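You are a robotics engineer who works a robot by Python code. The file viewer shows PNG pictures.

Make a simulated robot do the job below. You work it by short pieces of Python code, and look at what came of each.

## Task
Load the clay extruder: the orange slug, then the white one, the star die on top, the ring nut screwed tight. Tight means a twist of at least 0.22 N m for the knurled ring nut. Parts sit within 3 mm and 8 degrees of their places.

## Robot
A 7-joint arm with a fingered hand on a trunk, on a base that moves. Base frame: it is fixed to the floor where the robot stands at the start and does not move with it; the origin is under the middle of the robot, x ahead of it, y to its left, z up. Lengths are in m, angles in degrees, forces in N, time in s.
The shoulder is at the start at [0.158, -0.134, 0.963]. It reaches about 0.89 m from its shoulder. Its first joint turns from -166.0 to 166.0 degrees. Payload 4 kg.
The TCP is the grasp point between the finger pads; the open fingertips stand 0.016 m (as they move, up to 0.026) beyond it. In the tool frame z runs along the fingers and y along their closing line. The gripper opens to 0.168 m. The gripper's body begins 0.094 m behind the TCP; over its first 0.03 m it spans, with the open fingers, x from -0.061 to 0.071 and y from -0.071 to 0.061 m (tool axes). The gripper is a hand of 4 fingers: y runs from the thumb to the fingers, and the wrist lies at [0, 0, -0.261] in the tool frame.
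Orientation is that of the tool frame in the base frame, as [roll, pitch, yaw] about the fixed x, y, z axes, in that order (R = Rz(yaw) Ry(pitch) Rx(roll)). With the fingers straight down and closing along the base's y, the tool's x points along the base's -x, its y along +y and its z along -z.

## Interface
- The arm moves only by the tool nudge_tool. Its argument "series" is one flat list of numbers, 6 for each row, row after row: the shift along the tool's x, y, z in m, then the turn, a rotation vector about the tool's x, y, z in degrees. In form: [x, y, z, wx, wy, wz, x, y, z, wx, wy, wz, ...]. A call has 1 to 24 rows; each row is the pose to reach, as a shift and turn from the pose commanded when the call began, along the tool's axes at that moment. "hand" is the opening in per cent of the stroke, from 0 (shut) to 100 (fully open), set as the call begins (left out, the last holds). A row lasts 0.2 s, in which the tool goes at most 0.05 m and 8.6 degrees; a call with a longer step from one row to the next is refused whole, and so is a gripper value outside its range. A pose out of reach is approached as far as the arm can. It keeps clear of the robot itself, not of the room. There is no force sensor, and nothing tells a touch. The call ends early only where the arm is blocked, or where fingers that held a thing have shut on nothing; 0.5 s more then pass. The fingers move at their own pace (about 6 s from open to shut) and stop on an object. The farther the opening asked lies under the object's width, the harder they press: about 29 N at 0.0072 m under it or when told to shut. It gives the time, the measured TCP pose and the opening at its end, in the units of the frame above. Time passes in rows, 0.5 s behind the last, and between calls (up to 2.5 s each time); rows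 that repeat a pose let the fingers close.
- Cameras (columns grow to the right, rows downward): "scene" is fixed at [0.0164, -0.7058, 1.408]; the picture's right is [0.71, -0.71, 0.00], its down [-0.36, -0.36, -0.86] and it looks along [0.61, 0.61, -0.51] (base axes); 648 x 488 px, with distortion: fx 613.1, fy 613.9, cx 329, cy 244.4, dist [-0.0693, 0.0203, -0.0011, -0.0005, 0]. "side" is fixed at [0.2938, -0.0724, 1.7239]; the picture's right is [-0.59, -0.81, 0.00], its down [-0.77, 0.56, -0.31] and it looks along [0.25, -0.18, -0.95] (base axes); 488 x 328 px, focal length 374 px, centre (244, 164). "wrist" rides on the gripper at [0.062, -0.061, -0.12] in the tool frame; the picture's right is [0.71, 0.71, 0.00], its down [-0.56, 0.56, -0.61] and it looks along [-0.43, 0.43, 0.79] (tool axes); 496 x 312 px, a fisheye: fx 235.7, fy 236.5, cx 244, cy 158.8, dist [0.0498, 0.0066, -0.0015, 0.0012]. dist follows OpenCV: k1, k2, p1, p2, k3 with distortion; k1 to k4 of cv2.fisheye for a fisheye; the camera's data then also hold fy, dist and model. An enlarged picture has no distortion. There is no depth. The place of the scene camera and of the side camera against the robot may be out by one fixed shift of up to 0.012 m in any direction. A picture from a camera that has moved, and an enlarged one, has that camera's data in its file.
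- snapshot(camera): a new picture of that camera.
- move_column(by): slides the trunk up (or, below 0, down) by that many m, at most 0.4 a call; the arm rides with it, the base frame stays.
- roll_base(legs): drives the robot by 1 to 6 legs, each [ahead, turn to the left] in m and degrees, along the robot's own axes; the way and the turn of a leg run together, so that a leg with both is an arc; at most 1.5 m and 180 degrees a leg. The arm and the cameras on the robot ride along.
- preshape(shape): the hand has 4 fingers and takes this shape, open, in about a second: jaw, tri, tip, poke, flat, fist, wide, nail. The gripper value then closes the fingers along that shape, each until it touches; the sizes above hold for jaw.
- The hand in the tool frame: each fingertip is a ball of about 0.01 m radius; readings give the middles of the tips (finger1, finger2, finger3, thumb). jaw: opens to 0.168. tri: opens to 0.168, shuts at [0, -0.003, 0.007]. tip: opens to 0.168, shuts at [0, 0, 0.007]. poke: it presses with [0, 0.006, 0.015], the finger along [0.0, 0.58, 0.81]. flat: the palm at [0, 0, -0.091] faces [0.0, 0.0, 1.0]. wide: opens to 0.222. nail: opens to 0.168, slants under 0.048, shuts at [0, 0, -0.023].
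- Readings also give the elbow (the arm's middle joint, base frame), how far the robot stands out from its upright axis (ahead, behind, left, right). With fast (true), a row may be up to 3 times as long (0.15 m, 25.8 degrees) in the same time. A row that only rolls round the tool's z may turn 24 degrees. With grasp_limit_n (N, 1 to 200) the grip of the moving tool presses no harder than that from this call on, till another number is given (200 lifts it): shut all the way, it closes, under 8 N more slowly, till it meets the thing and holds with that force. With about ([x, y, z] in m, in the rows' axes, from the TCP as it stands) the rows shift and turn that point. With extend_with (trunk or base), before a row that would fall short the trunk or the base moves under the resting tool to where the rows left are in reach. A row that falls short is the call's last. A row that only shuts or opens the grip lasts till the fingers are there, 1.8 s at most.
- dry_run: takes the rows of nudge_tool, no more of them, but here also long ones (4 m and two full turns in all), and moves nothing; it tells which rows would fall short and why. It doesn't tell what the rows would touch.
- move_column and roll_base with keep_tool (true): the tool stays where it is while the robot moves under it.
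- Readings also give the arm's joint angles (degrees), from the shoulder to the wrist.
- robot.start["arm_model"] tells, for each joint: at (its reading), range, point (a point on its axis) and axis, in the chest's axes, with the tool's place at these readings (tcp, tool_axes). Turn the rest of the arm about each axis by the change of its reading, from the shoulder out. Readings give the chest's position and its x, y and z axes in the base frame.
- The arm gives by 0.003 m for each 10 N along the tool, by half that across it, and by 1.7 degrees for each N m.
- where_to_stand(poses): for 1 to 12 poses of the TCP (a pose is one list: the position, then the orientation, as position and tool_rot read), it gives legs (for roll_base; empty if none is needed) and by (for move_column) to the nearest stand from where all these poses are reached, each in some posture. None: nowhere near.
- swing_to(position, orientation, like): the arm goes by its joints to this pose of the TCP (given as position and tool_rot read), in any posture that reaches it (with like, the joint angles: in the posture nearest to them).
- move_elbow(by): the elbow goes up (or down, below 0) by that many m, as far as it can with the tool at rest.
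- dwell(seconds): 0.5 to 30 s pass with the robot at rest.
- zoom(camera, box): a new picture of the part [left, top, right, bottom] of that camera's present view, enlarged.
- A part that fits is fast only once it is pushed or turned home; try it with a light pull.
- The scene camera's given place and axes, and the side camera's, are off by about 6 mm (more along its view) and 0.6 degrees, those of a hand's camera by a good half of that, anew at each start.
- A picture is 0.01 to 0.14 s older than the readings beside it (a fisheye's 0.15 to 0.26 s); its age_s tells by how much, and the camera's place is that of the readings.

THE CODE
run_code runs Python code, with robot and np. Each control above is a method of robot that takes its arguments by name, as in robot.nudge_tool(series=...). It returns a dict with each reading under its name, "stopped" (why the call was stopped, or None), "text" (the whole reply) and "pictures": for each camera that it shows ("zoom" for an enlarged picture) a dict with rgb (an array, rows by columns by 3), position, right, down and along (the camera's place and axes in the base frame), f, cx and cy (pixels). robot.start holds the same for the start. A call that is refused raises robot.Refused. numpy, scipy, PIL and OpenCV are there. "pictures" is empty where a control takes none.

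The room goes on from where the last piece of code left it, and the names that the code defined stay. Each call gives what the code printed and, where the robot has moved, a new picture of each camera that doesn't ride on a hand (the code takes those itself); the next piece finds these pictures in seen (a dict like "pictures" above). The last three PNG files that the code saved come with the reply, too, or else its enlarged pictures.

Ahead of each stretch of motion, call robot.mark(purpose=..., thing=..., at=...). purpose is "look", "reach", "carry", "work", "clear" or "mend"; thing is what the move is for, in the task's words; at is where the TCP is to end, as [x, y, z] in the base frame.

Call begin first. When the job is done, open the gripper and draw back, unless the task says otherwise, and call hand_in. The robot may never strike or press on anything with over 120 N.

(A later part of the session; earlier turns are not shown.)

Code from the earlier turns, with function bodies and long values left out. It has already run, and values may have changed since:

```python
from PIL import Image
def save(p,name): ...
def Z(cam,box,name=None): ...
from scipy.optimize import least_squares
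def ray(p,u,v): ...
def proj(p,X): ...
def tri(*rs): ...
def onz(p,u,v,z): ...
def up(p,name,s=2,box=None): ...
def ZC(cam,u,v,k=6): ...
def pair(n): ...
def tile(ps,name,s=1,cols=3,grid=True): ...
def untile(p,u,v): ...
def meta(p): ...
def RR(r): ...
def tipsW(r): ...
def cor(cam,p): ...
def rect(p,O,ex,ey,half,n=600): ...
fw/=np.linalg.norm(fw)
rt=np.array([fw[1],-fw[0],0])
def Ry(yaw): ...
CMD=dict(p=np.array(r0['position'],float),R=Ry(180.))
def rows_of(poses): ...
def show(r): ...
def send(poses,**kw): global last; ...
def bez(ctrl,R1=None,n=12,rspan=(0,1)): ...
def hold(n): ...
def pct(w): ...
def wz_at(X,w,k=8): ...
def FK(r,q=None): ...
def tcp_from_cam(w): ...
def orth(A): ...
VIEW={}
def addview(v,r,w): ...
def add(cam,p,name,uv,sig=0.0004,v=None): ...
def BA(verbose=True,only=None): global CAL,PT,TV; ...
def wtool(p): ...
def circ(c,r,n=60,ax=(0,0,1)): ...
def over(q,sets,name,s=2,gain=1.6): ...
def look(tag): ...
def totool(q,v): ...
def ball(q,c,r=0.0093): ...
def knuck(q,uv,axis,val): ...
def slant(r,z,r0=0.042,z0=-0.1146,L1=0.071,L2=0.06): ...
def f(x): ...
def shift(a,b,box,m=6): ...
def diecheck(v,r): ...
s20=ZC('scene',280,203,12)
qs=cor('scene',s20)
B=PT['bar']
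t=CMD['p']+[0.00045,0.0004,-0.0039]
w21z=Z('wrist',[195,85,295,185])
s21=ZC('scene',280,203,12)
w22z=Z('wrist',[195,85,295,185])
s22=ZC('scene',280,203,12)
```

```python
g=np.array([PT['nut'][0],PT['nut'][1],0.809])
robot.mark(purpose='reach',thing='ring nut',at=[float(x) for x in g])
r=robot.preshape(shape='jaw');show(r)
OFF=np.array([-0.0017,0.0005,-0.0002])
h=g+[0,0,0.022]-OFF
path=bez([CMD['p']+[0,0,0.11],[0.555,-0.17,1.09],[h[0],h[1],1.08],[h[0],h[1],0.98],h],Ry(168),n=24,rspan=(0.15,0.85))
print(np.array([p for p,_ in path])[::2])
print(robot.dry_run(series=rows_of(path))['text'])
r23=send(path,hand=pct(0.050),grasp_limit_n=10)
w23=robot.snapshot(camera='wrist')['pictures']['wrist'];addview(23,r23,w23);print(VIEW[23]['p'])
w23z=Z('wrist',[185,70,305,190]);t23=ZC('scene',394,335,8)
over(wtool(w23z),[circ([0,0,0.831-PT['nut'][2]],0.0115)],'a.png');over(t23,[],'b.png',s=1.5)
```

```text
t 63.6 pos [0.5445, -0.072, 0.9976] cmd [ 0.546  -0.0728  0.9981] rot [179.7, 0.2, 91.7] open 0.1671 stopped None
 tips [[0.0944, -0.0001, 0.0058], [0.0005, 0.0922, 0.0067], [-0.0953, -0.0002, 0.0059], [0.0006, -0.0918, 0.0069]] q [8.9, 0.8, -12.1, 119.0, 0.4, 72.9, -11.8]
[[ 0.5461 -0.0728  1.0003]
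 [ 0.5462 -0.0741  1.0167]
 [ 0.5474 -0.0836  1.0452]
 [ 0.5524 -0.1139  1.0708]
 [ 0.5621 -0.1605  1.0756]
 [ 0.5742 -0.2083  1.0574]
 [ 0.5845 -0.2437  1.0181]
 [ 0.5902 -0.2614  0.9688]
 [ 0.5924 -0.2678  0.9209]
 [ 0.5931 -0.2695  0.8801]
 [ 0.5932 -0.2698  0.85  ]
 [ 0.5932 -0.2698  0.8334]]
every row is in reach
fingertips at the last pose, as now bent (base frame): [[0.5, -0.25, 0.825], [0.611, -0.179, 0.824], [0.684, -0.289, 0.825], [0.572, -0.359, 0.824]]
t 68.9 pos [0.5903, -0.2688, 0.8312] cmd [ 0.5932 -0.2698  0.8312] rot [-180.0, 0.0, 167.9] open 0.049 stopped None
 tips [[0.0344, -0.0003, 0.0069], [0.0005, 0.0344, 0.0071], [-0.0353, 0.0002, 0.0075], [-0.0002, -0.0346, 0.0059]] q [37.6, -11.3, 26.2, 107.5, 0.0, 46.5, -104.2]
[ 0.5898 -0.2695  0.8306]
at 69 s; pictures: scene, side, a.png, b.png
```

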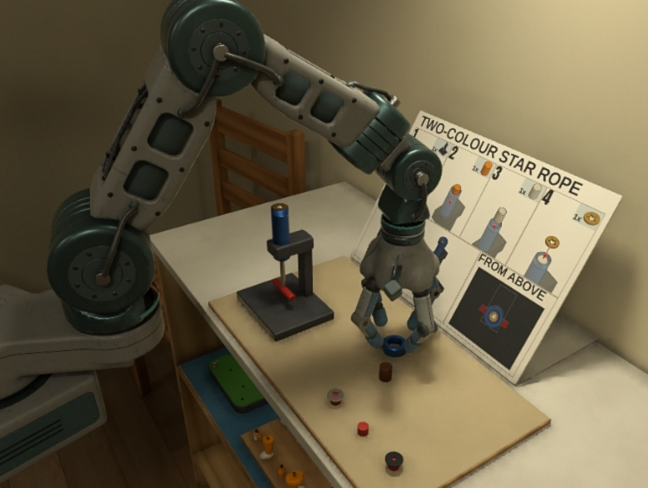

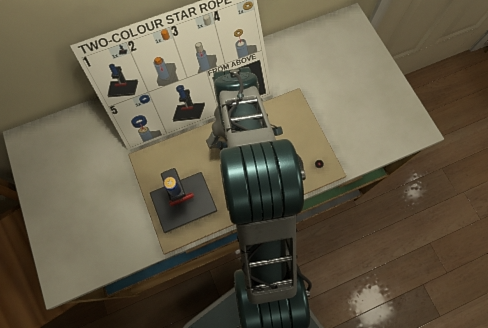

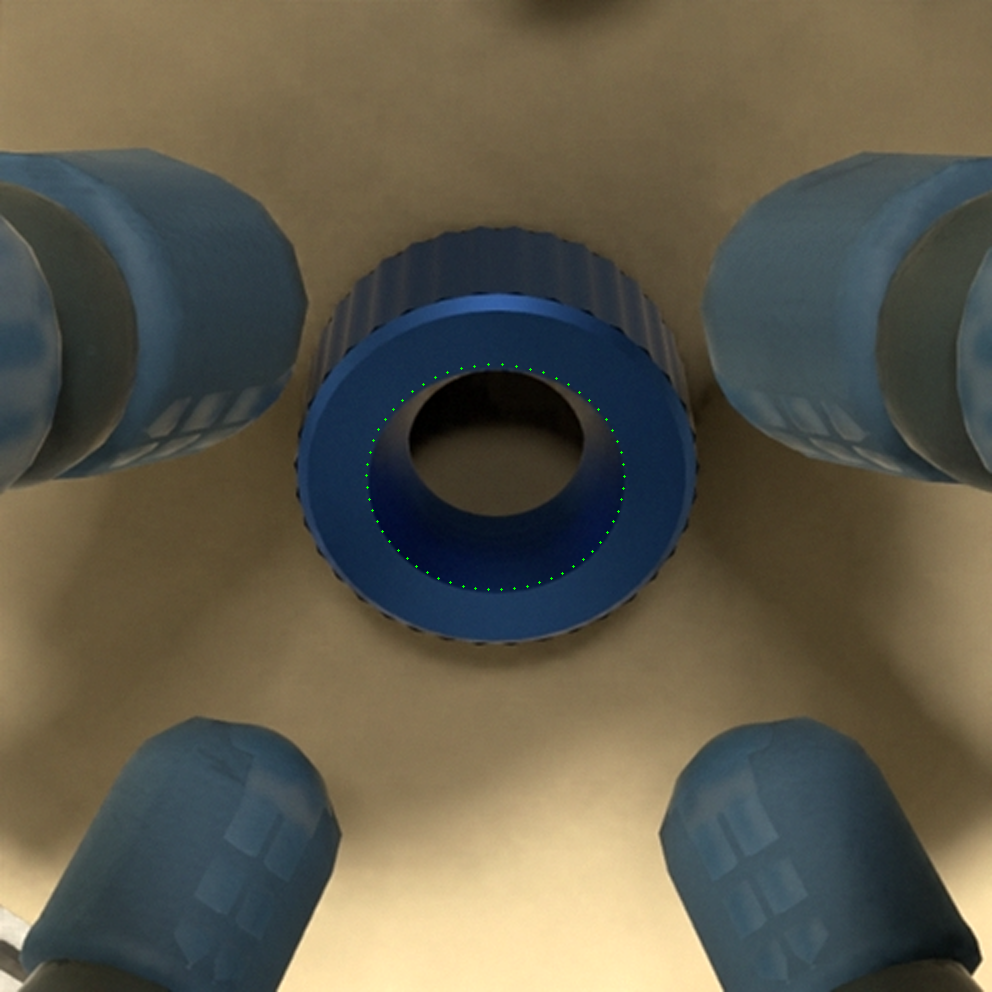

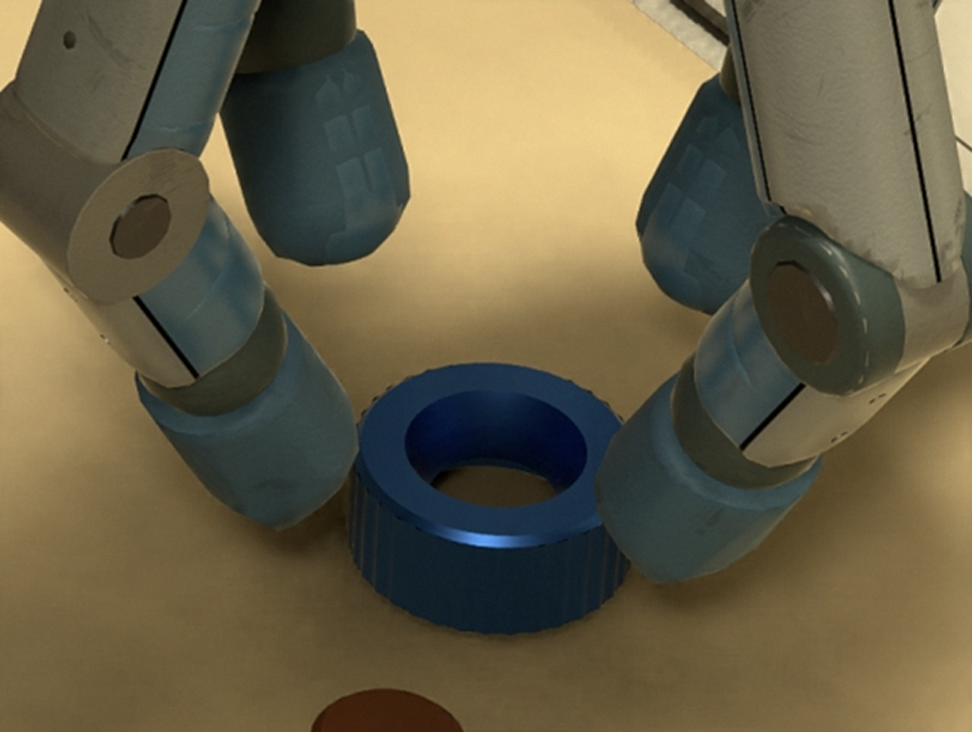

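```python
d23=ZC('side',171,183,12);s23=ZC('scene',280,203,12);e23=Z('scene',[220,190,360,350])
r=send(bez([CMD['p']+[0.0005,-0.0002,-0.0224]],n=5),hand=pct(0.044))
r24=send(hold(1),hand=0,grasp_limit_n=10)
w24z=Z('wrist',[185,70,305,190]);t24=ZC('scene',394,335,8)
over(wtool(w24z),[circ([0,0,0.003],0.0115)],'a.png');over(t24,[],'b.png',s=1.5)
Image.fromarray(rect(cor('side',d23),PT['bar']+[0,0,0.001],rt,fw,0.02,500)).save('c.png')
```

```text
t 70.3 pos [0.5912, -0.2687, 0.8074] cmd [ 0.5937 -0.27    0.8088] rot [-180.0, 0.0, 167.9] open 0.0454 stopped None
 tips [[0.0314, 0.0005, 0.0077], [0.0002, 0.032, 0.0069], [-0.0321, 0.0002, 0.006], [0.0011, -0.0319, 0.0058]] q [37.6, -11.3, 29.4, 107.9, 0.0, 42.9, -104.2]
t 71.6 pos [0.5913, -0.2686, 0.8076] cmd [ 0.5937 -0.27    0.8088] rot [-180.0, 0.0, 167.9] open 0.0339 stopped None
 tips [[0.0244, -0.0009, 0.0058], [0.0003, 0.0254, 0.0056], [-0.0266, -0.0003, 0.006], [0.0001, -0.0251, 0.0059]] q [37.6, -11.3, 29.3, 107.9, 0.0, 42.9, -104.2]
at 72 s; pictures: scene, side, a.png, b.png, c.png
```

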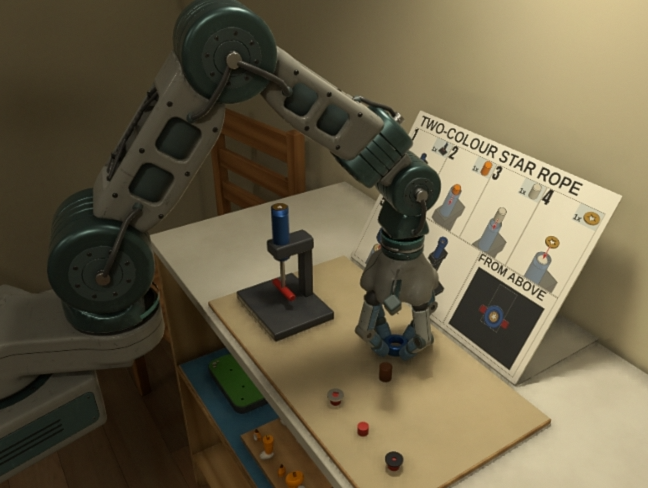

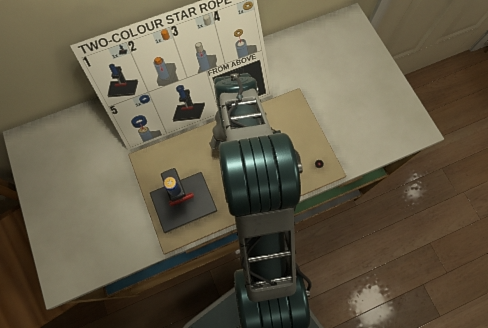

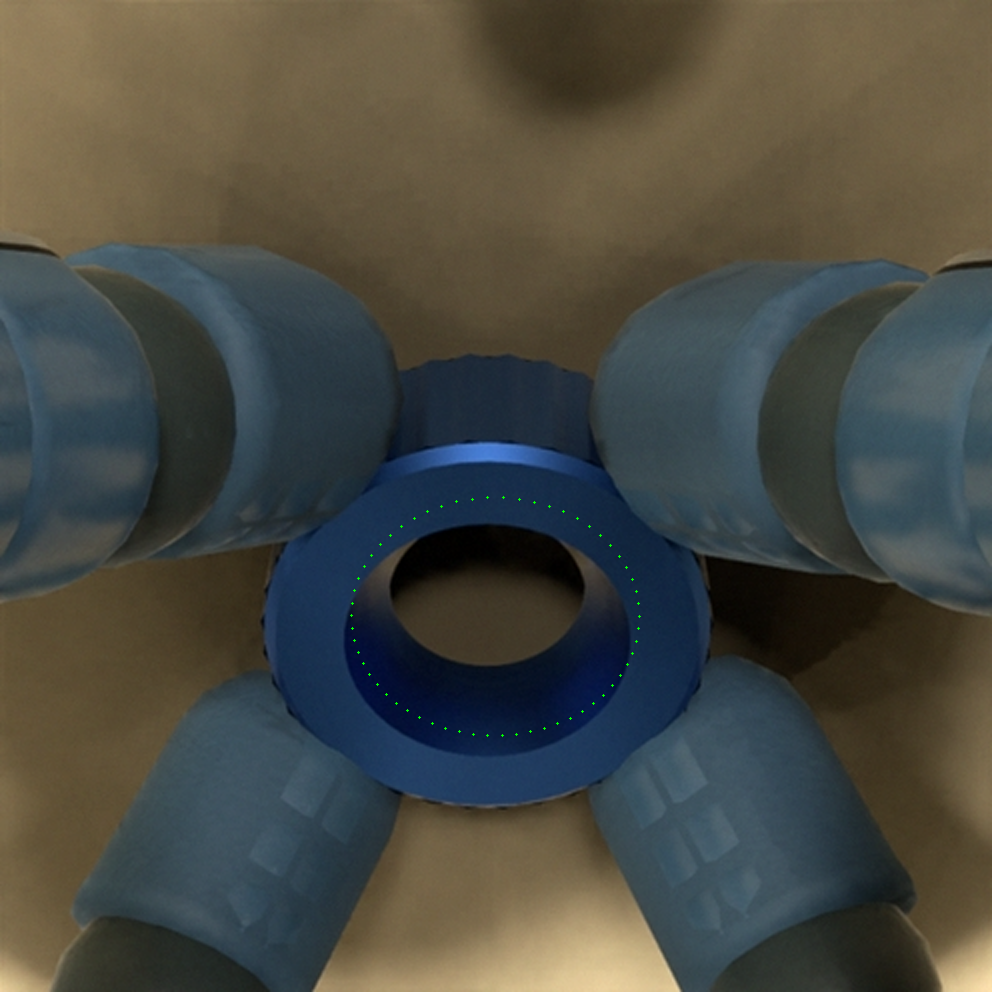

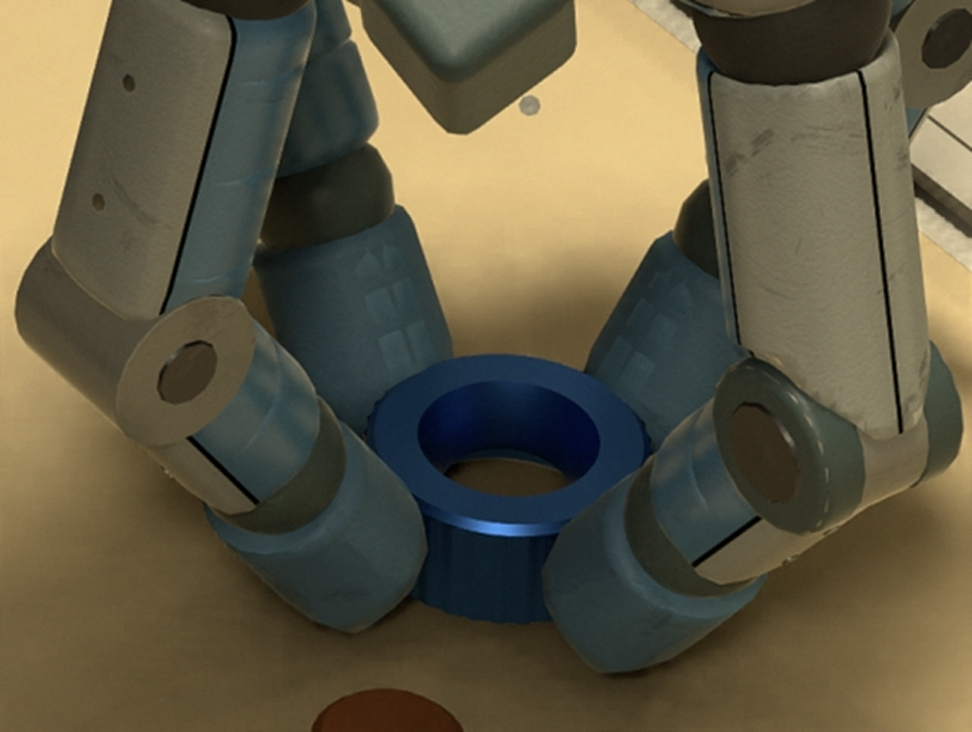

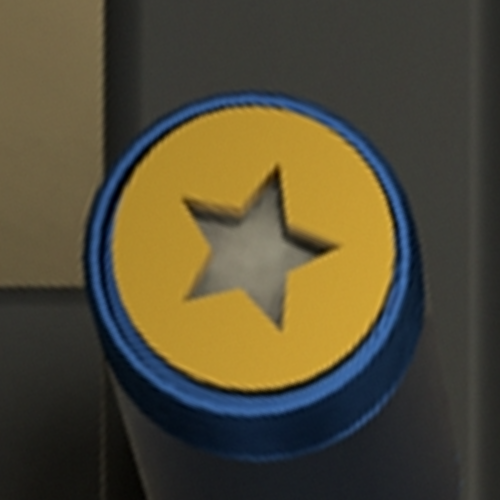

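```python
def fitext(q,ext,z=None,r=None,s=2):
    def f(x):
        c=[x[0],x[1],x[2] if z is None else z];rr=x[3] if r is None else r
        uv=proj(q,circ(c,rr,360))*s
        e=np.array([uv[:,0].min(),uv[:,0].max(),uv[:,1].min(),uv[:,1].max()])
        return np.array([a-b for a,b in zip(e,ext) if b is not None])
    o=least_squares(f,[0,0,0.003,0.011],x_scale=0.001);return o.x,o.fun
print(fitext(wtool(w23z),(368,625,369,593),z=0.8302-0.8058))
x,e=fitext(wtool(w24z),(344,630,524,756),z=0.0021);print(x,e)
print(onz(cor('scene',t24),509/1.5,438/1.5,0.8058)-onz(cor('scene',t23),496/1.5,448/1.5,0.8058))
NC=np.array([x[0],x[1],0])
AX=np.array([0.5460,-0.0728])   # commanded xy that puts the tool axis on the barrel axis
def nutpose(yaw,z): 
    R=Ry(yaw);return (np.array([AX[0],AX[1],z])-R@NC,R)
h,Rh=nutpose(215,0.9795+0.0185+0.0055)
c=CMD['p']
path=bez([[c[0],c[1],0.98],[c[0]-0.01,c[1]+0.03,1.08],[h[0],h[1],1.09],h],Rh,n=20,rspan=(0.15,0.9))
print(robot.dry_run(series=rows_of(path))['text'])
robot.mark(purpose='carry',thing='ring nut',at=[float(v) for v in PT['bar']+[0,0,0.016]])
r25=send(path)
w25=robot.snapshot(camera='wrist')['pictures']['wrist'];addview(25,r25,w25);print(VIEW[25]['p'])
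w25z=Z('wrist',[185,70,305,190]);s25=ZC('scene',280,203,12)
over(wtool(w25z),[circ(NC+[0,0,0.0021],x[3])],'a.png',gain=2.2);over(cor('scene',s25),[circ(B+[0,0,0.0055],0.018),circ(B+[0,0,0.0215],0.0113)],'b.png',gain=2.2)
```

```text
(array([0.0001, 0.0001, 0.003 , 0.0114]), array([ 0.0319, -0.0318, -0.035 ,  0.0382]))
[-0.0016  0.0007 -0.0081  0.0114] [ 0.5115 -0.5112 -0.5963  0.6563]
[0.0027 0.0001 0.    ]
every row is in reach
fingertips at the last pose, as now bent (base frame): [[0.524, -0.087, 0.997], [0.529, -0.053, 0.997], [0.566, -0.058, 0.997], [0.558, -0.094, 0.997]]
t 76.1 pos [0.5442, -0.0739, 1.0019] cmd [ 0.5451 -0.0743  1.0035] rot [179.9, -0.2, -145.2] open 0.0344 stopped None
 tips [[0.0229, -0.0004, 0.0065], [0.0003, 0.0254, 0.0056], [-0.026, -0.0003, 0.0056], [0.0001, -0.0251, 0.0059]] q [27.8, -28.7, -9.2, 115.3, 0.4, 74.1, -124.3]
[ 0.5435 -0.074   1.0023]
at 76 s; pictures: scene, side, a.png, b.png
```

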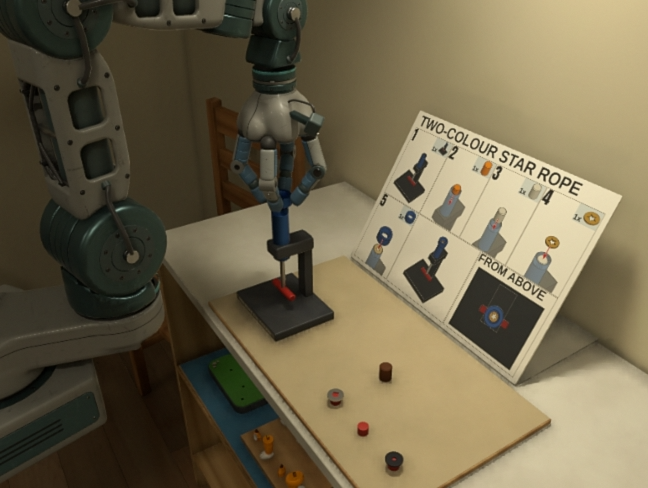

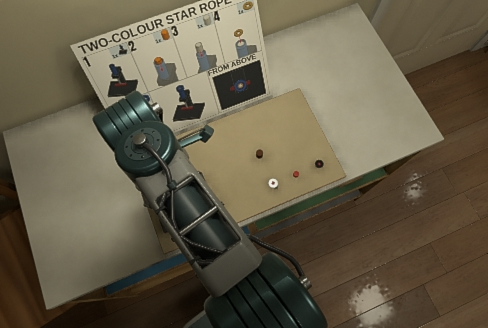

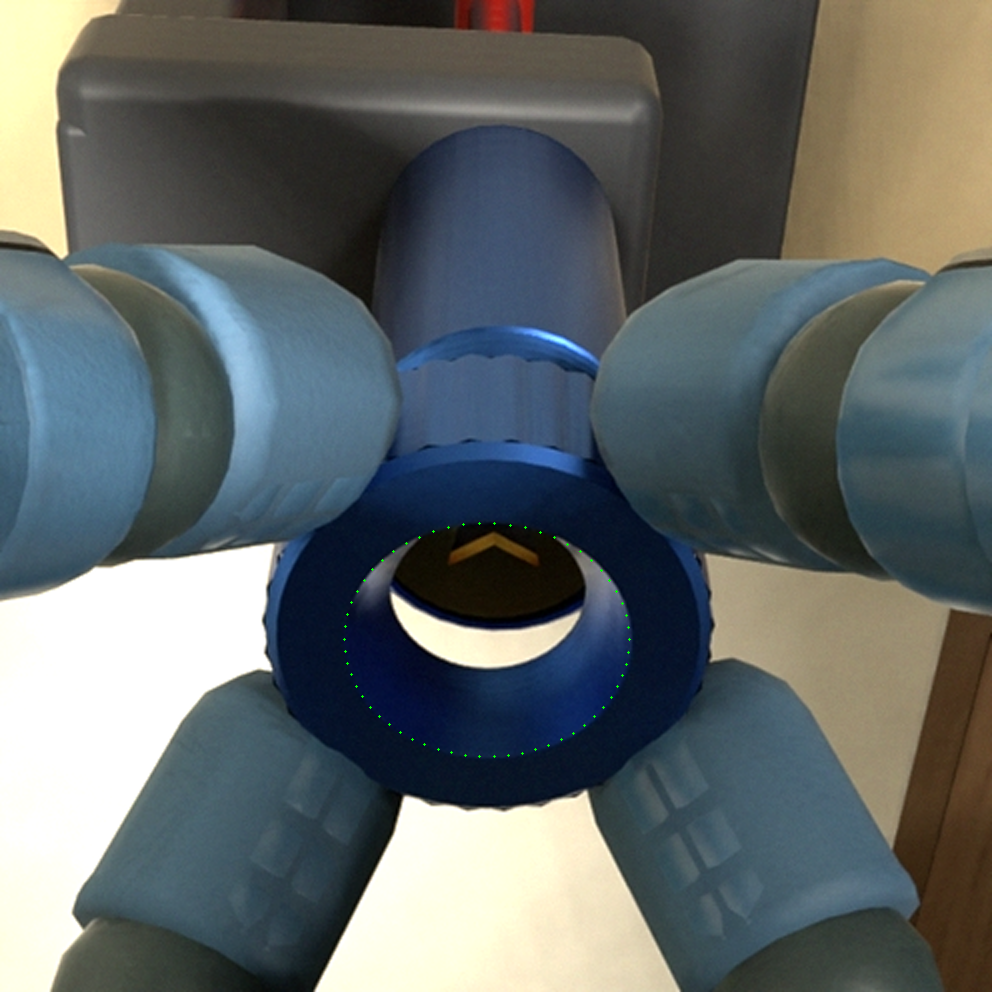

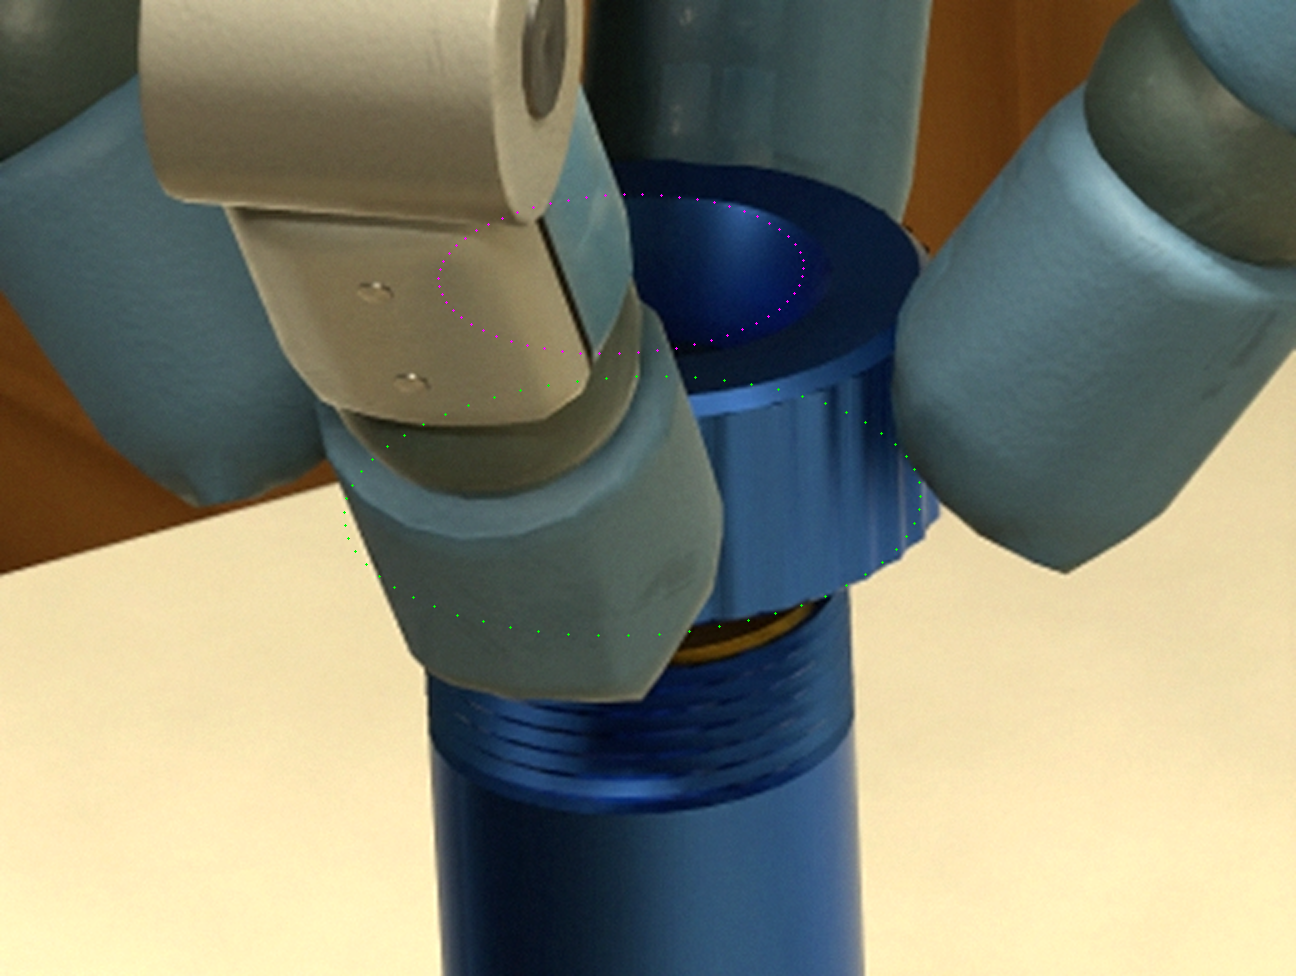

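```python
Rv=VIEW[25]['R'];qw=wtool(w25z);qs=cor('scene',s25)
dieC=B+[0,0,0.001]+0.00025*rt
def star(c,ang0=0,ro=0.0068,ri=0.0029):
    a=np.radians(ang0+36*np.arange(10));rr=np.where(np.arange(10)%2==0,ro,ri)
    return c+rr[:,None]*(np.cos(a)[:,None]*rt+np.sin(a)[:,None]*fw)
def f(n):
    T=lambda X:(X-n)@Rv+NC+[0,0,0.0021]
    st=proj(qw,T(star(dieC)))*2
    uv=proj(qs,circ(n,0.0114,360))*2
    bb=proj(qw,T(circ(B-[0,0,0.045],0.0134,360)))*2
    return np.r_[(st[5]-[495,532])/12,((st[4]+st[6])/2-[494,567.5])/12,(uv[:,0].max()-826)/16,(uv[:,1].min()-196)/16,(uv[:,1].max()-351)/16,((bb[:,0].min()+bb[:,0].max())/2-499.5)/10]
o=least_squares(f,B+[0,0,0.0215],x_scale=0.001);print((o.x-B)*1000,o.fun)
NREL=o.x-B
```

```text
[ 1.0435 -0.2031 21.3413] [ 0.2453  0.6038  0.2193 -0.3125 -0.3508 -0.248   0.1026 -0.1778]
at 76 s; pictures: none, as the robot has not moved
```

```python
AX=AX+[-0.00105,0.0004]
t,_=nutpose(215,0.9960)
r26=send(bez([t+[0,0,0.006],t],n=6))
def nutview(r,names=('a.png','b.png')):
    w=robot.snapshot(camera='wrist')['pictures']['wrist'];addview('x',r,w);print('mean pos',VIEW['x']['p'],'dz',VIEW['x']['p'][2]-CMD['p'][2]);VIEW.pop('x')
    wz=Z('wrist',[185,70,305,190]);s=ZC('scene',280,203,12)
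    over(wtool(wz),[circ(NC+[0,0,0.0021],0.0114)],names[0],gain=2.2)
    zt=CMD['p'][2]-1.0035+0.0213
    over(cor('scene',s),[circ(B+[0,0,zt-0.016],0.018),circ(B+[0,0,zt],0.0114)],names[1],gain=2.2)
    return w,wz,s
w26,w26z,s26=nutview(r26)
```

```text
t 77.8 pos [0.5425, -0.0734, 0.9936] cmd [ 0.544  -0.0739  0.996 ] rot [179.9, -0.2, -145.2] open 0.0344 stopped None
 tips [[0.0229, -0.0004, 0.0065], [0.0003, 0.0254, 0.0056], [-0.026, -0.0003, 0.0056], [0.0001, -0.0251, 0.0059]] q [27.8, -29.0, -9.3, 116.9, 0.4, 72.6, -124.0]
mean pos [ 0.5423 -0.073   0.9947] dz -0.0012938429438578147
at 78 s; pictures: scene, side, a.png, b.png
```

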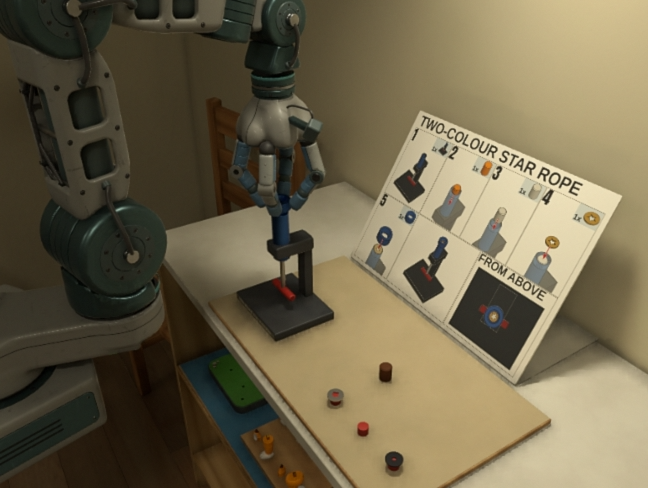

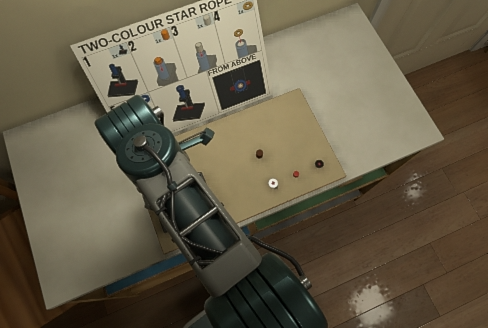

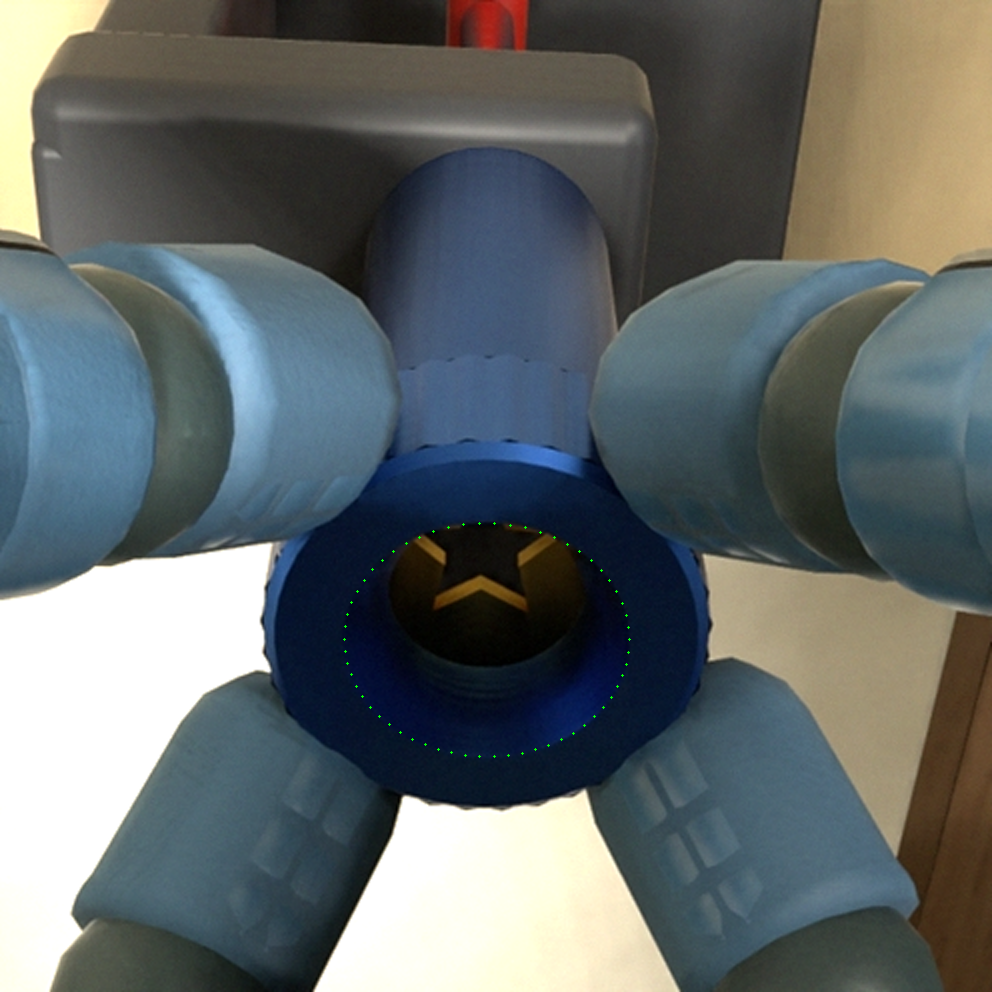

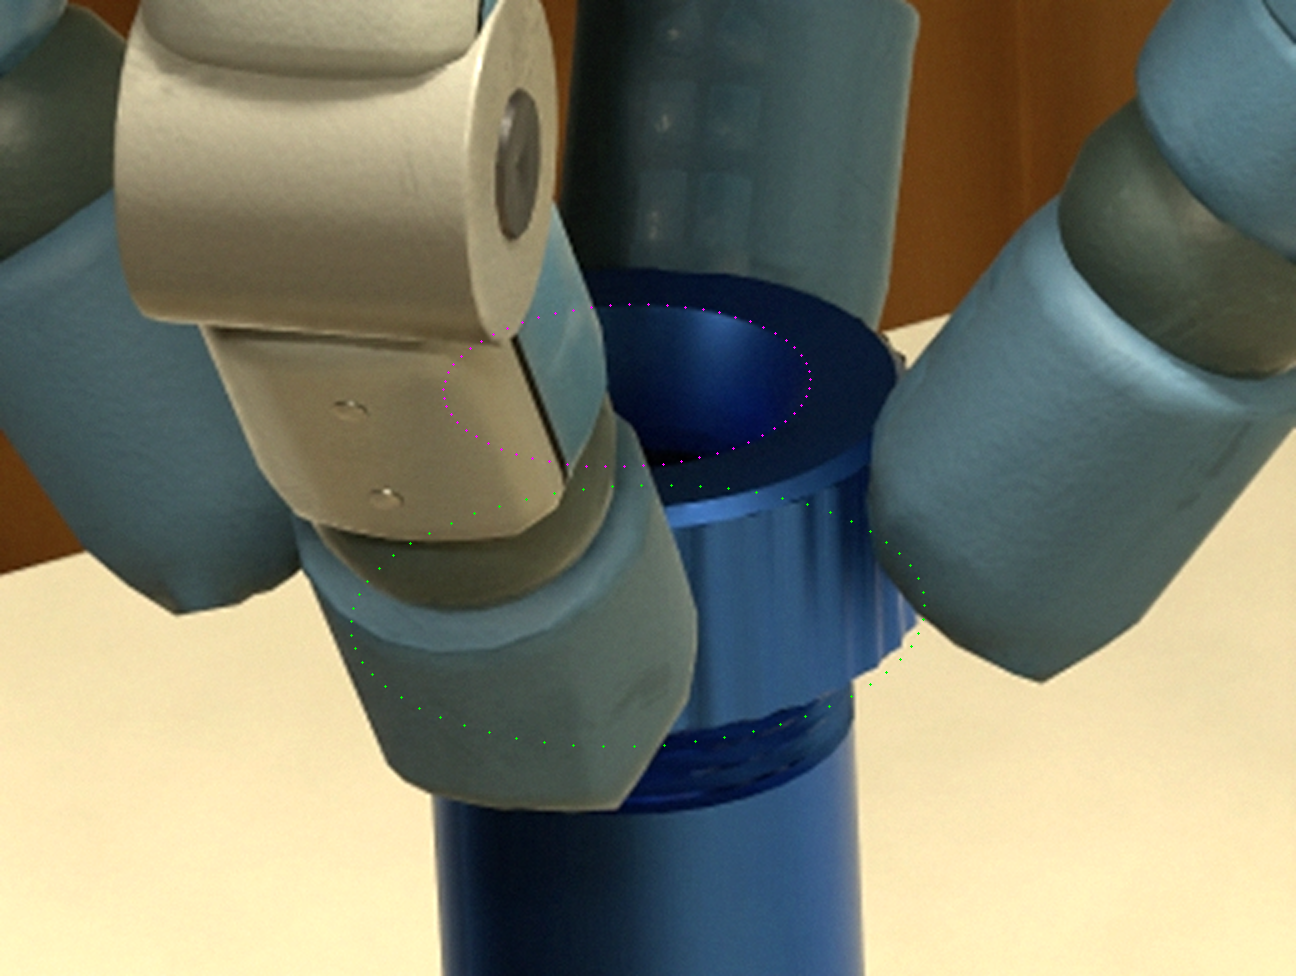

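```python
AX=AX+[0.0002,-0.0002]
t,_=nutpose(215,0.9935)
r27=send(bez([t],n=3))
w27,w27z,s27=nutview(r27)
print('nut',shift(s26,s27,(350,230,430,275),30),'finger',shift(s26,s27,(150,180,220,265),30))
```

```text
t 78.9 pos [0.5426, -0.0736, 0.9931] cmd [ 0.5442 -0.0741  0.9935] rot [-180.0, -0.2, -145.1] open 0.0346 stopped None
 tips [[0.0229, -0.0004, 0.0065], [0.0003, 0.0254, 0.0056], [-0.027, 0.0, 0.0059], [0.0001, -0.0251, 0.0059]] q [27.8, -28.9, -9.2, 116.9, 0.3, 72.4, -124.1]
mean pos [ 0.5425 -0.0731  0.9943] dz 0.0008047353615207031
nut (array([0.125, 0.25 ]), 0.994) finger (array([2.625, 4.5  ]), 0.859)
at 79 s; pictures: scene, side, a.png, b.png
```

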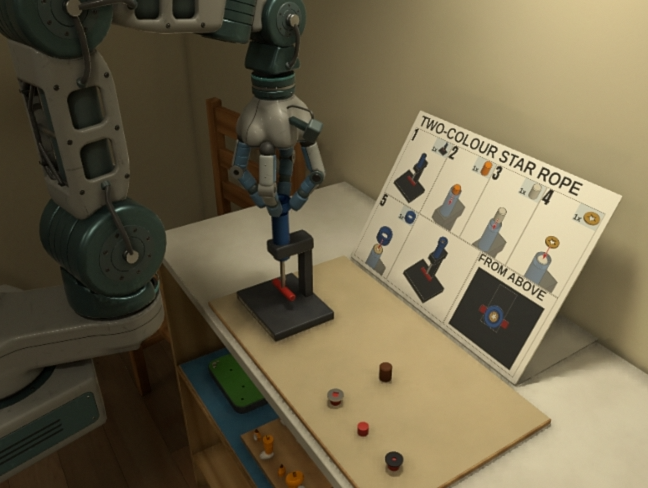

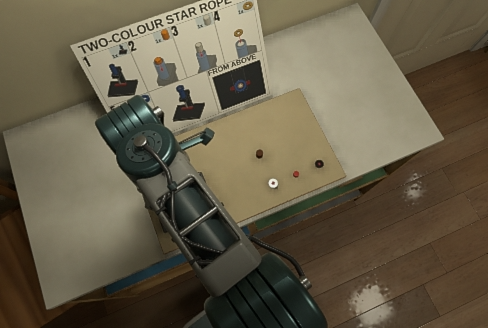

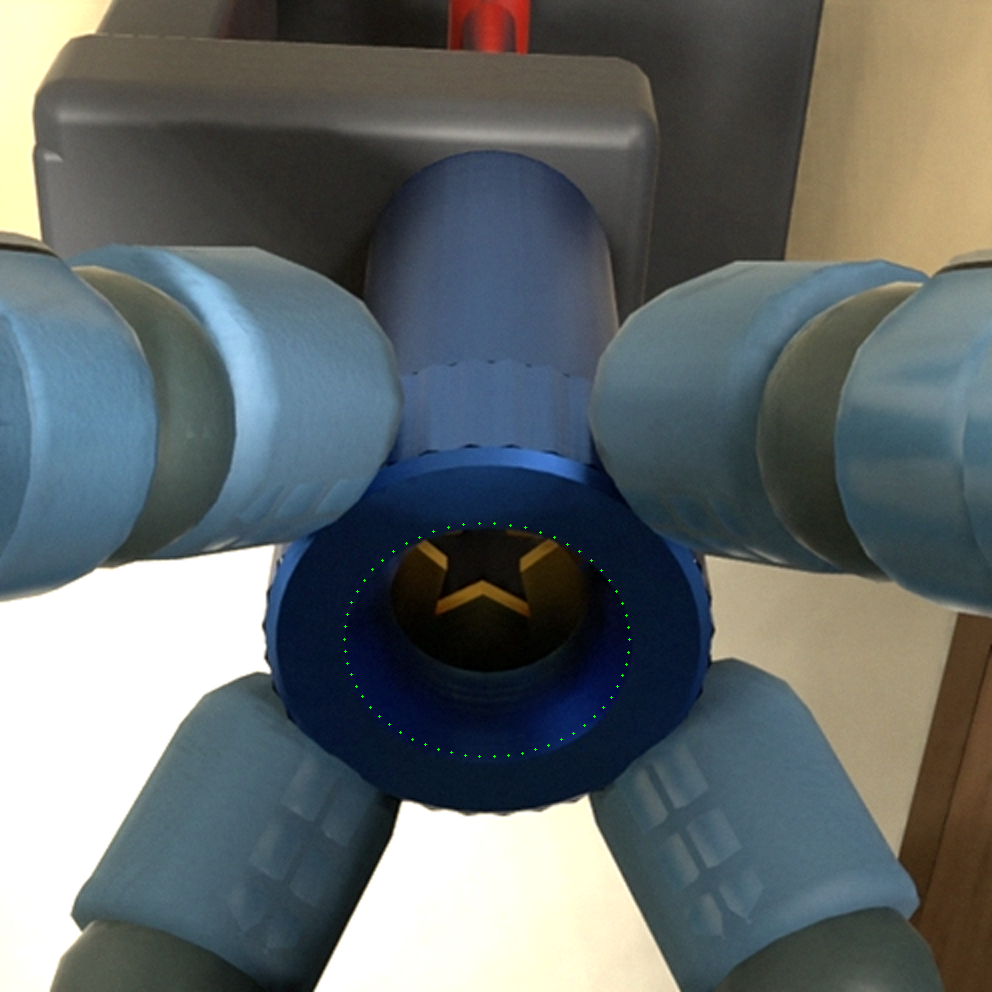

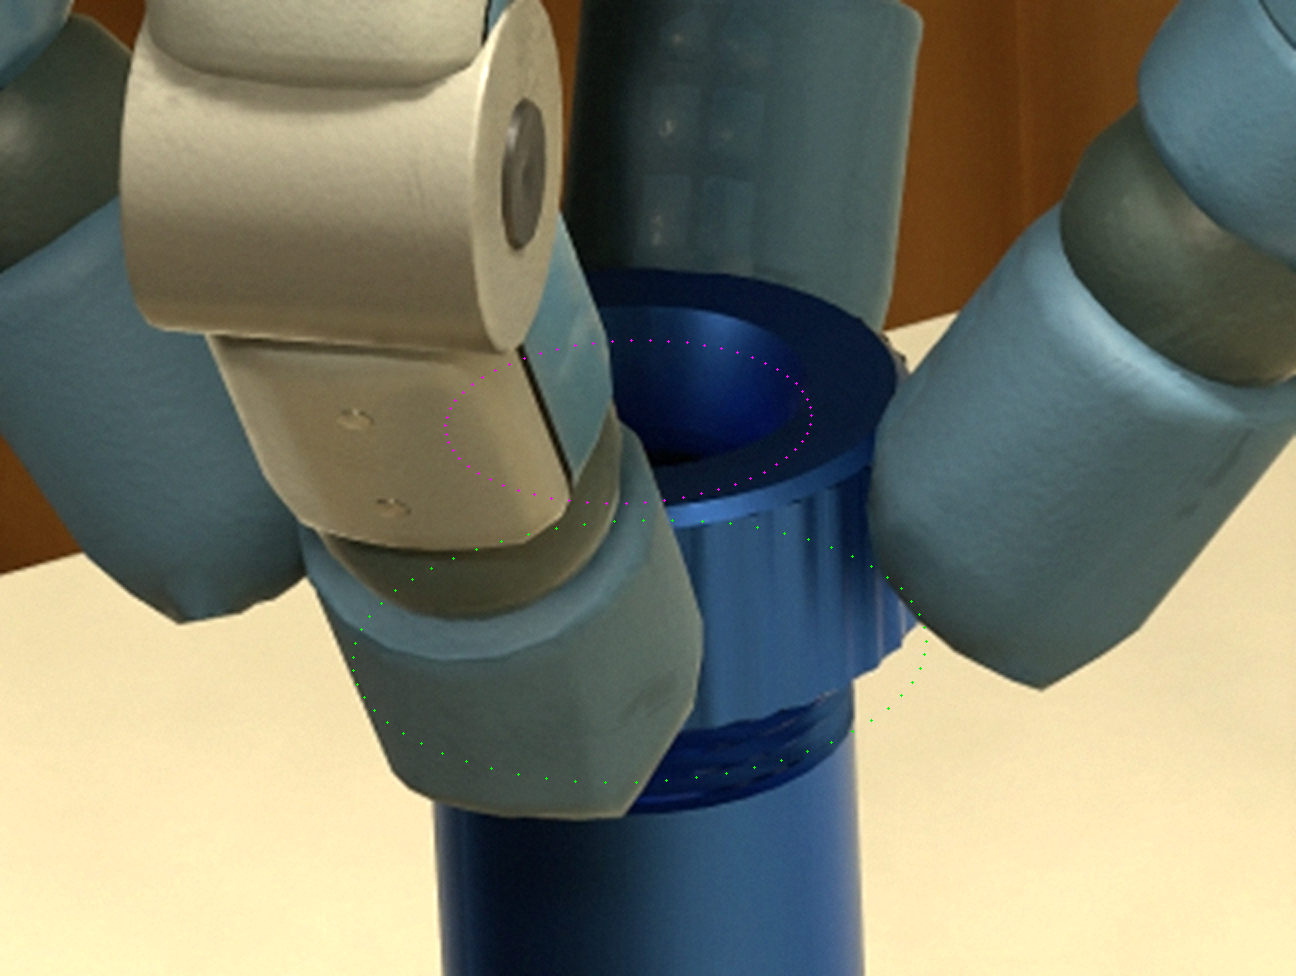

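```python
YAW=215
def turn(y1,dz,n,**kw):
    global YAW
    z0=CMD['p'][2];ps=[]
    for i in range(1,n+1):
        u=i/n;s=u*u*(3-2*u);ps.append(nutpose(YAW+(y1-YAW)*s,z0+dz*s))
    r=send(ps,**kw);YAW=y1;return r
robot.mark(purpose='work',thing='ring nut',at=[float(v) for v in PT['bar']+[0,0,0.013]])
r28=turn(95,-0.0004,11)
w28,w28z,s28=nutview(r28)
e28=Z('scene',[220,190,360,350]);print('stand',shift(e23,e28,(250,410,310,465),5),shift(e23,e28,(420,350,470,400),5))
```

```text
t 81.6 pos [0.5424, -0.0696, 0.9942] cmd [ 0.5443 -0.071   0.9931] rot [179.7, 0.0, 94.9] open 0.0345 stopped None
 tips [[0.0229, -0.0004, 0.0065], [0.0003, 0.0254, 0.0056], [-0.0255, -0.0001, 0.0058], [0.0001, -0.0251, 0.0059]] q [10.1, -0.8, -12.5, 120.1, -0.5, 72.0, -13.8]
mean pos [ 0.5421 -0.0703  0.9941] dz 0.0010400980097834411
stand (array([0., 0.]), 0.994) (array([0., 0.]), 0.999)
at 82 s; pictures: scene, side, a.png, b.png
```

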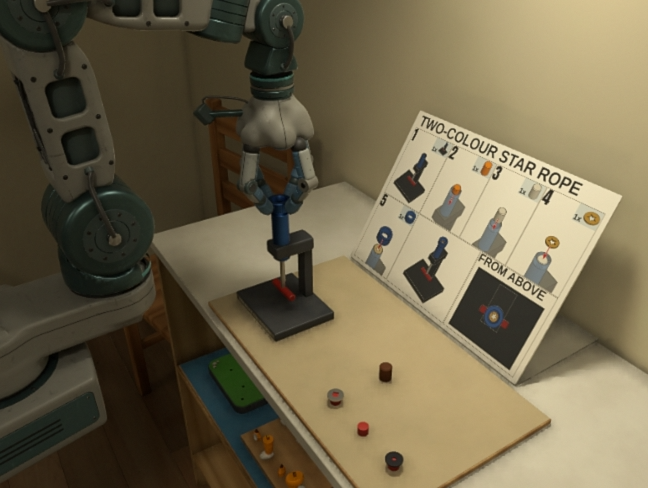

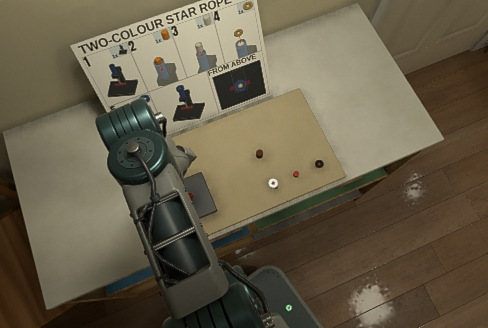

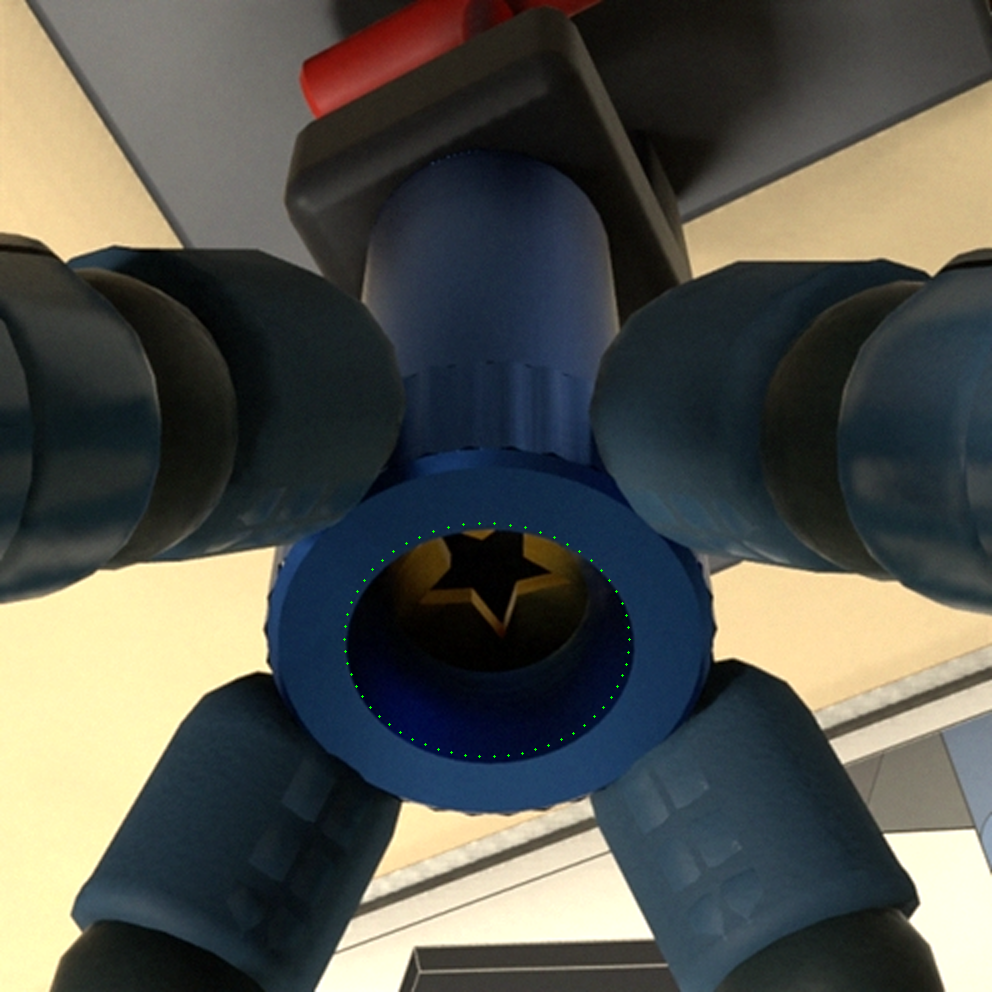

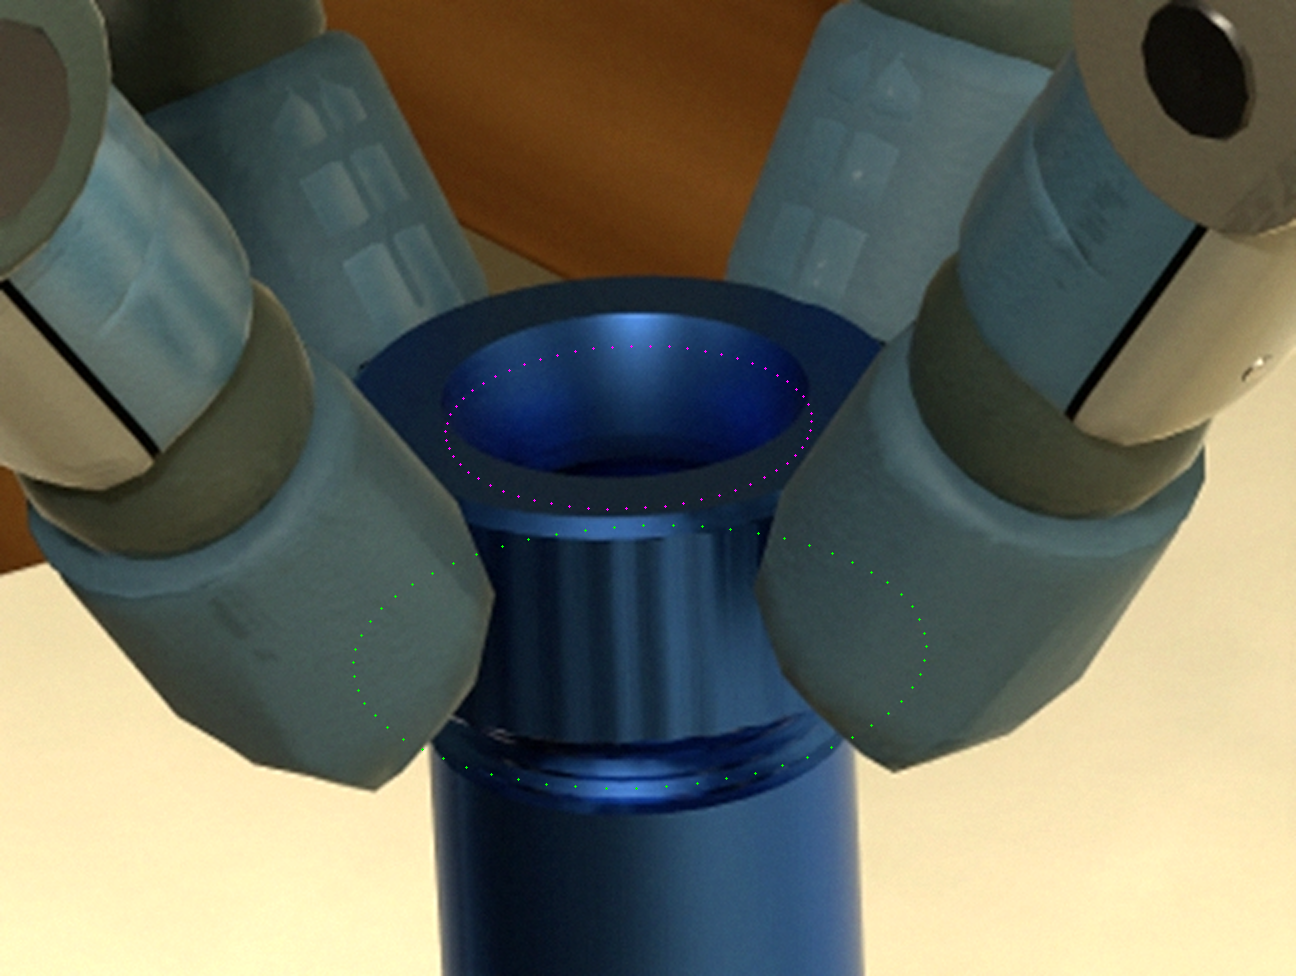

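```python
def f(x):
    uv=proj(wtool(w24z),circ(NC+[0,0,0.0021+x[0]],x[1],360))*2
    return [uv[:,0].min()-390,uv[:,0].max()-585,uv[:,1].max()-666]
print('lip depth, radius',least_squares(f,[0.008,0.008],x_scale=0.001).x)
r29=turn(-80,-0.0007,14)
w29,w29z,s29=nutview(r29)
e29=Z('scene',[220,190,360,350]);print('stand',shift(e23,e29,(250,410,310,465),5),shift(e23,e29,(420,350,470,400),5))
```

```text
lip depth, radius [0.0085 0.0082]
t 84.9 pos [0.5452, -0.0726, 0.9934] cmd [ 0.5461 -0.0741  0.9924] rot [-179.8, -0.2, -79.9] open 0.0345 stopped None
 tips [[0.0229, -0.0004, 0.0065], [0.0003, 0.0254, 0.0056], [-0.0255, 0.0002, 0.0045], [0.0001, -0.0251, 0.0059]] q [-15.5, 39.5, -6.7, 114.7, -0.1, 71.6, 146.1]
mean pos [ 0.5441 -0.0729  0.9934] dz 0.0009779441103623387
stand (array([-0.125,  0.   ]), 0.994) (array([0.   , 0.125]), 0.999)
at 85 s; pictures: scene, side, a.png, b.png
```

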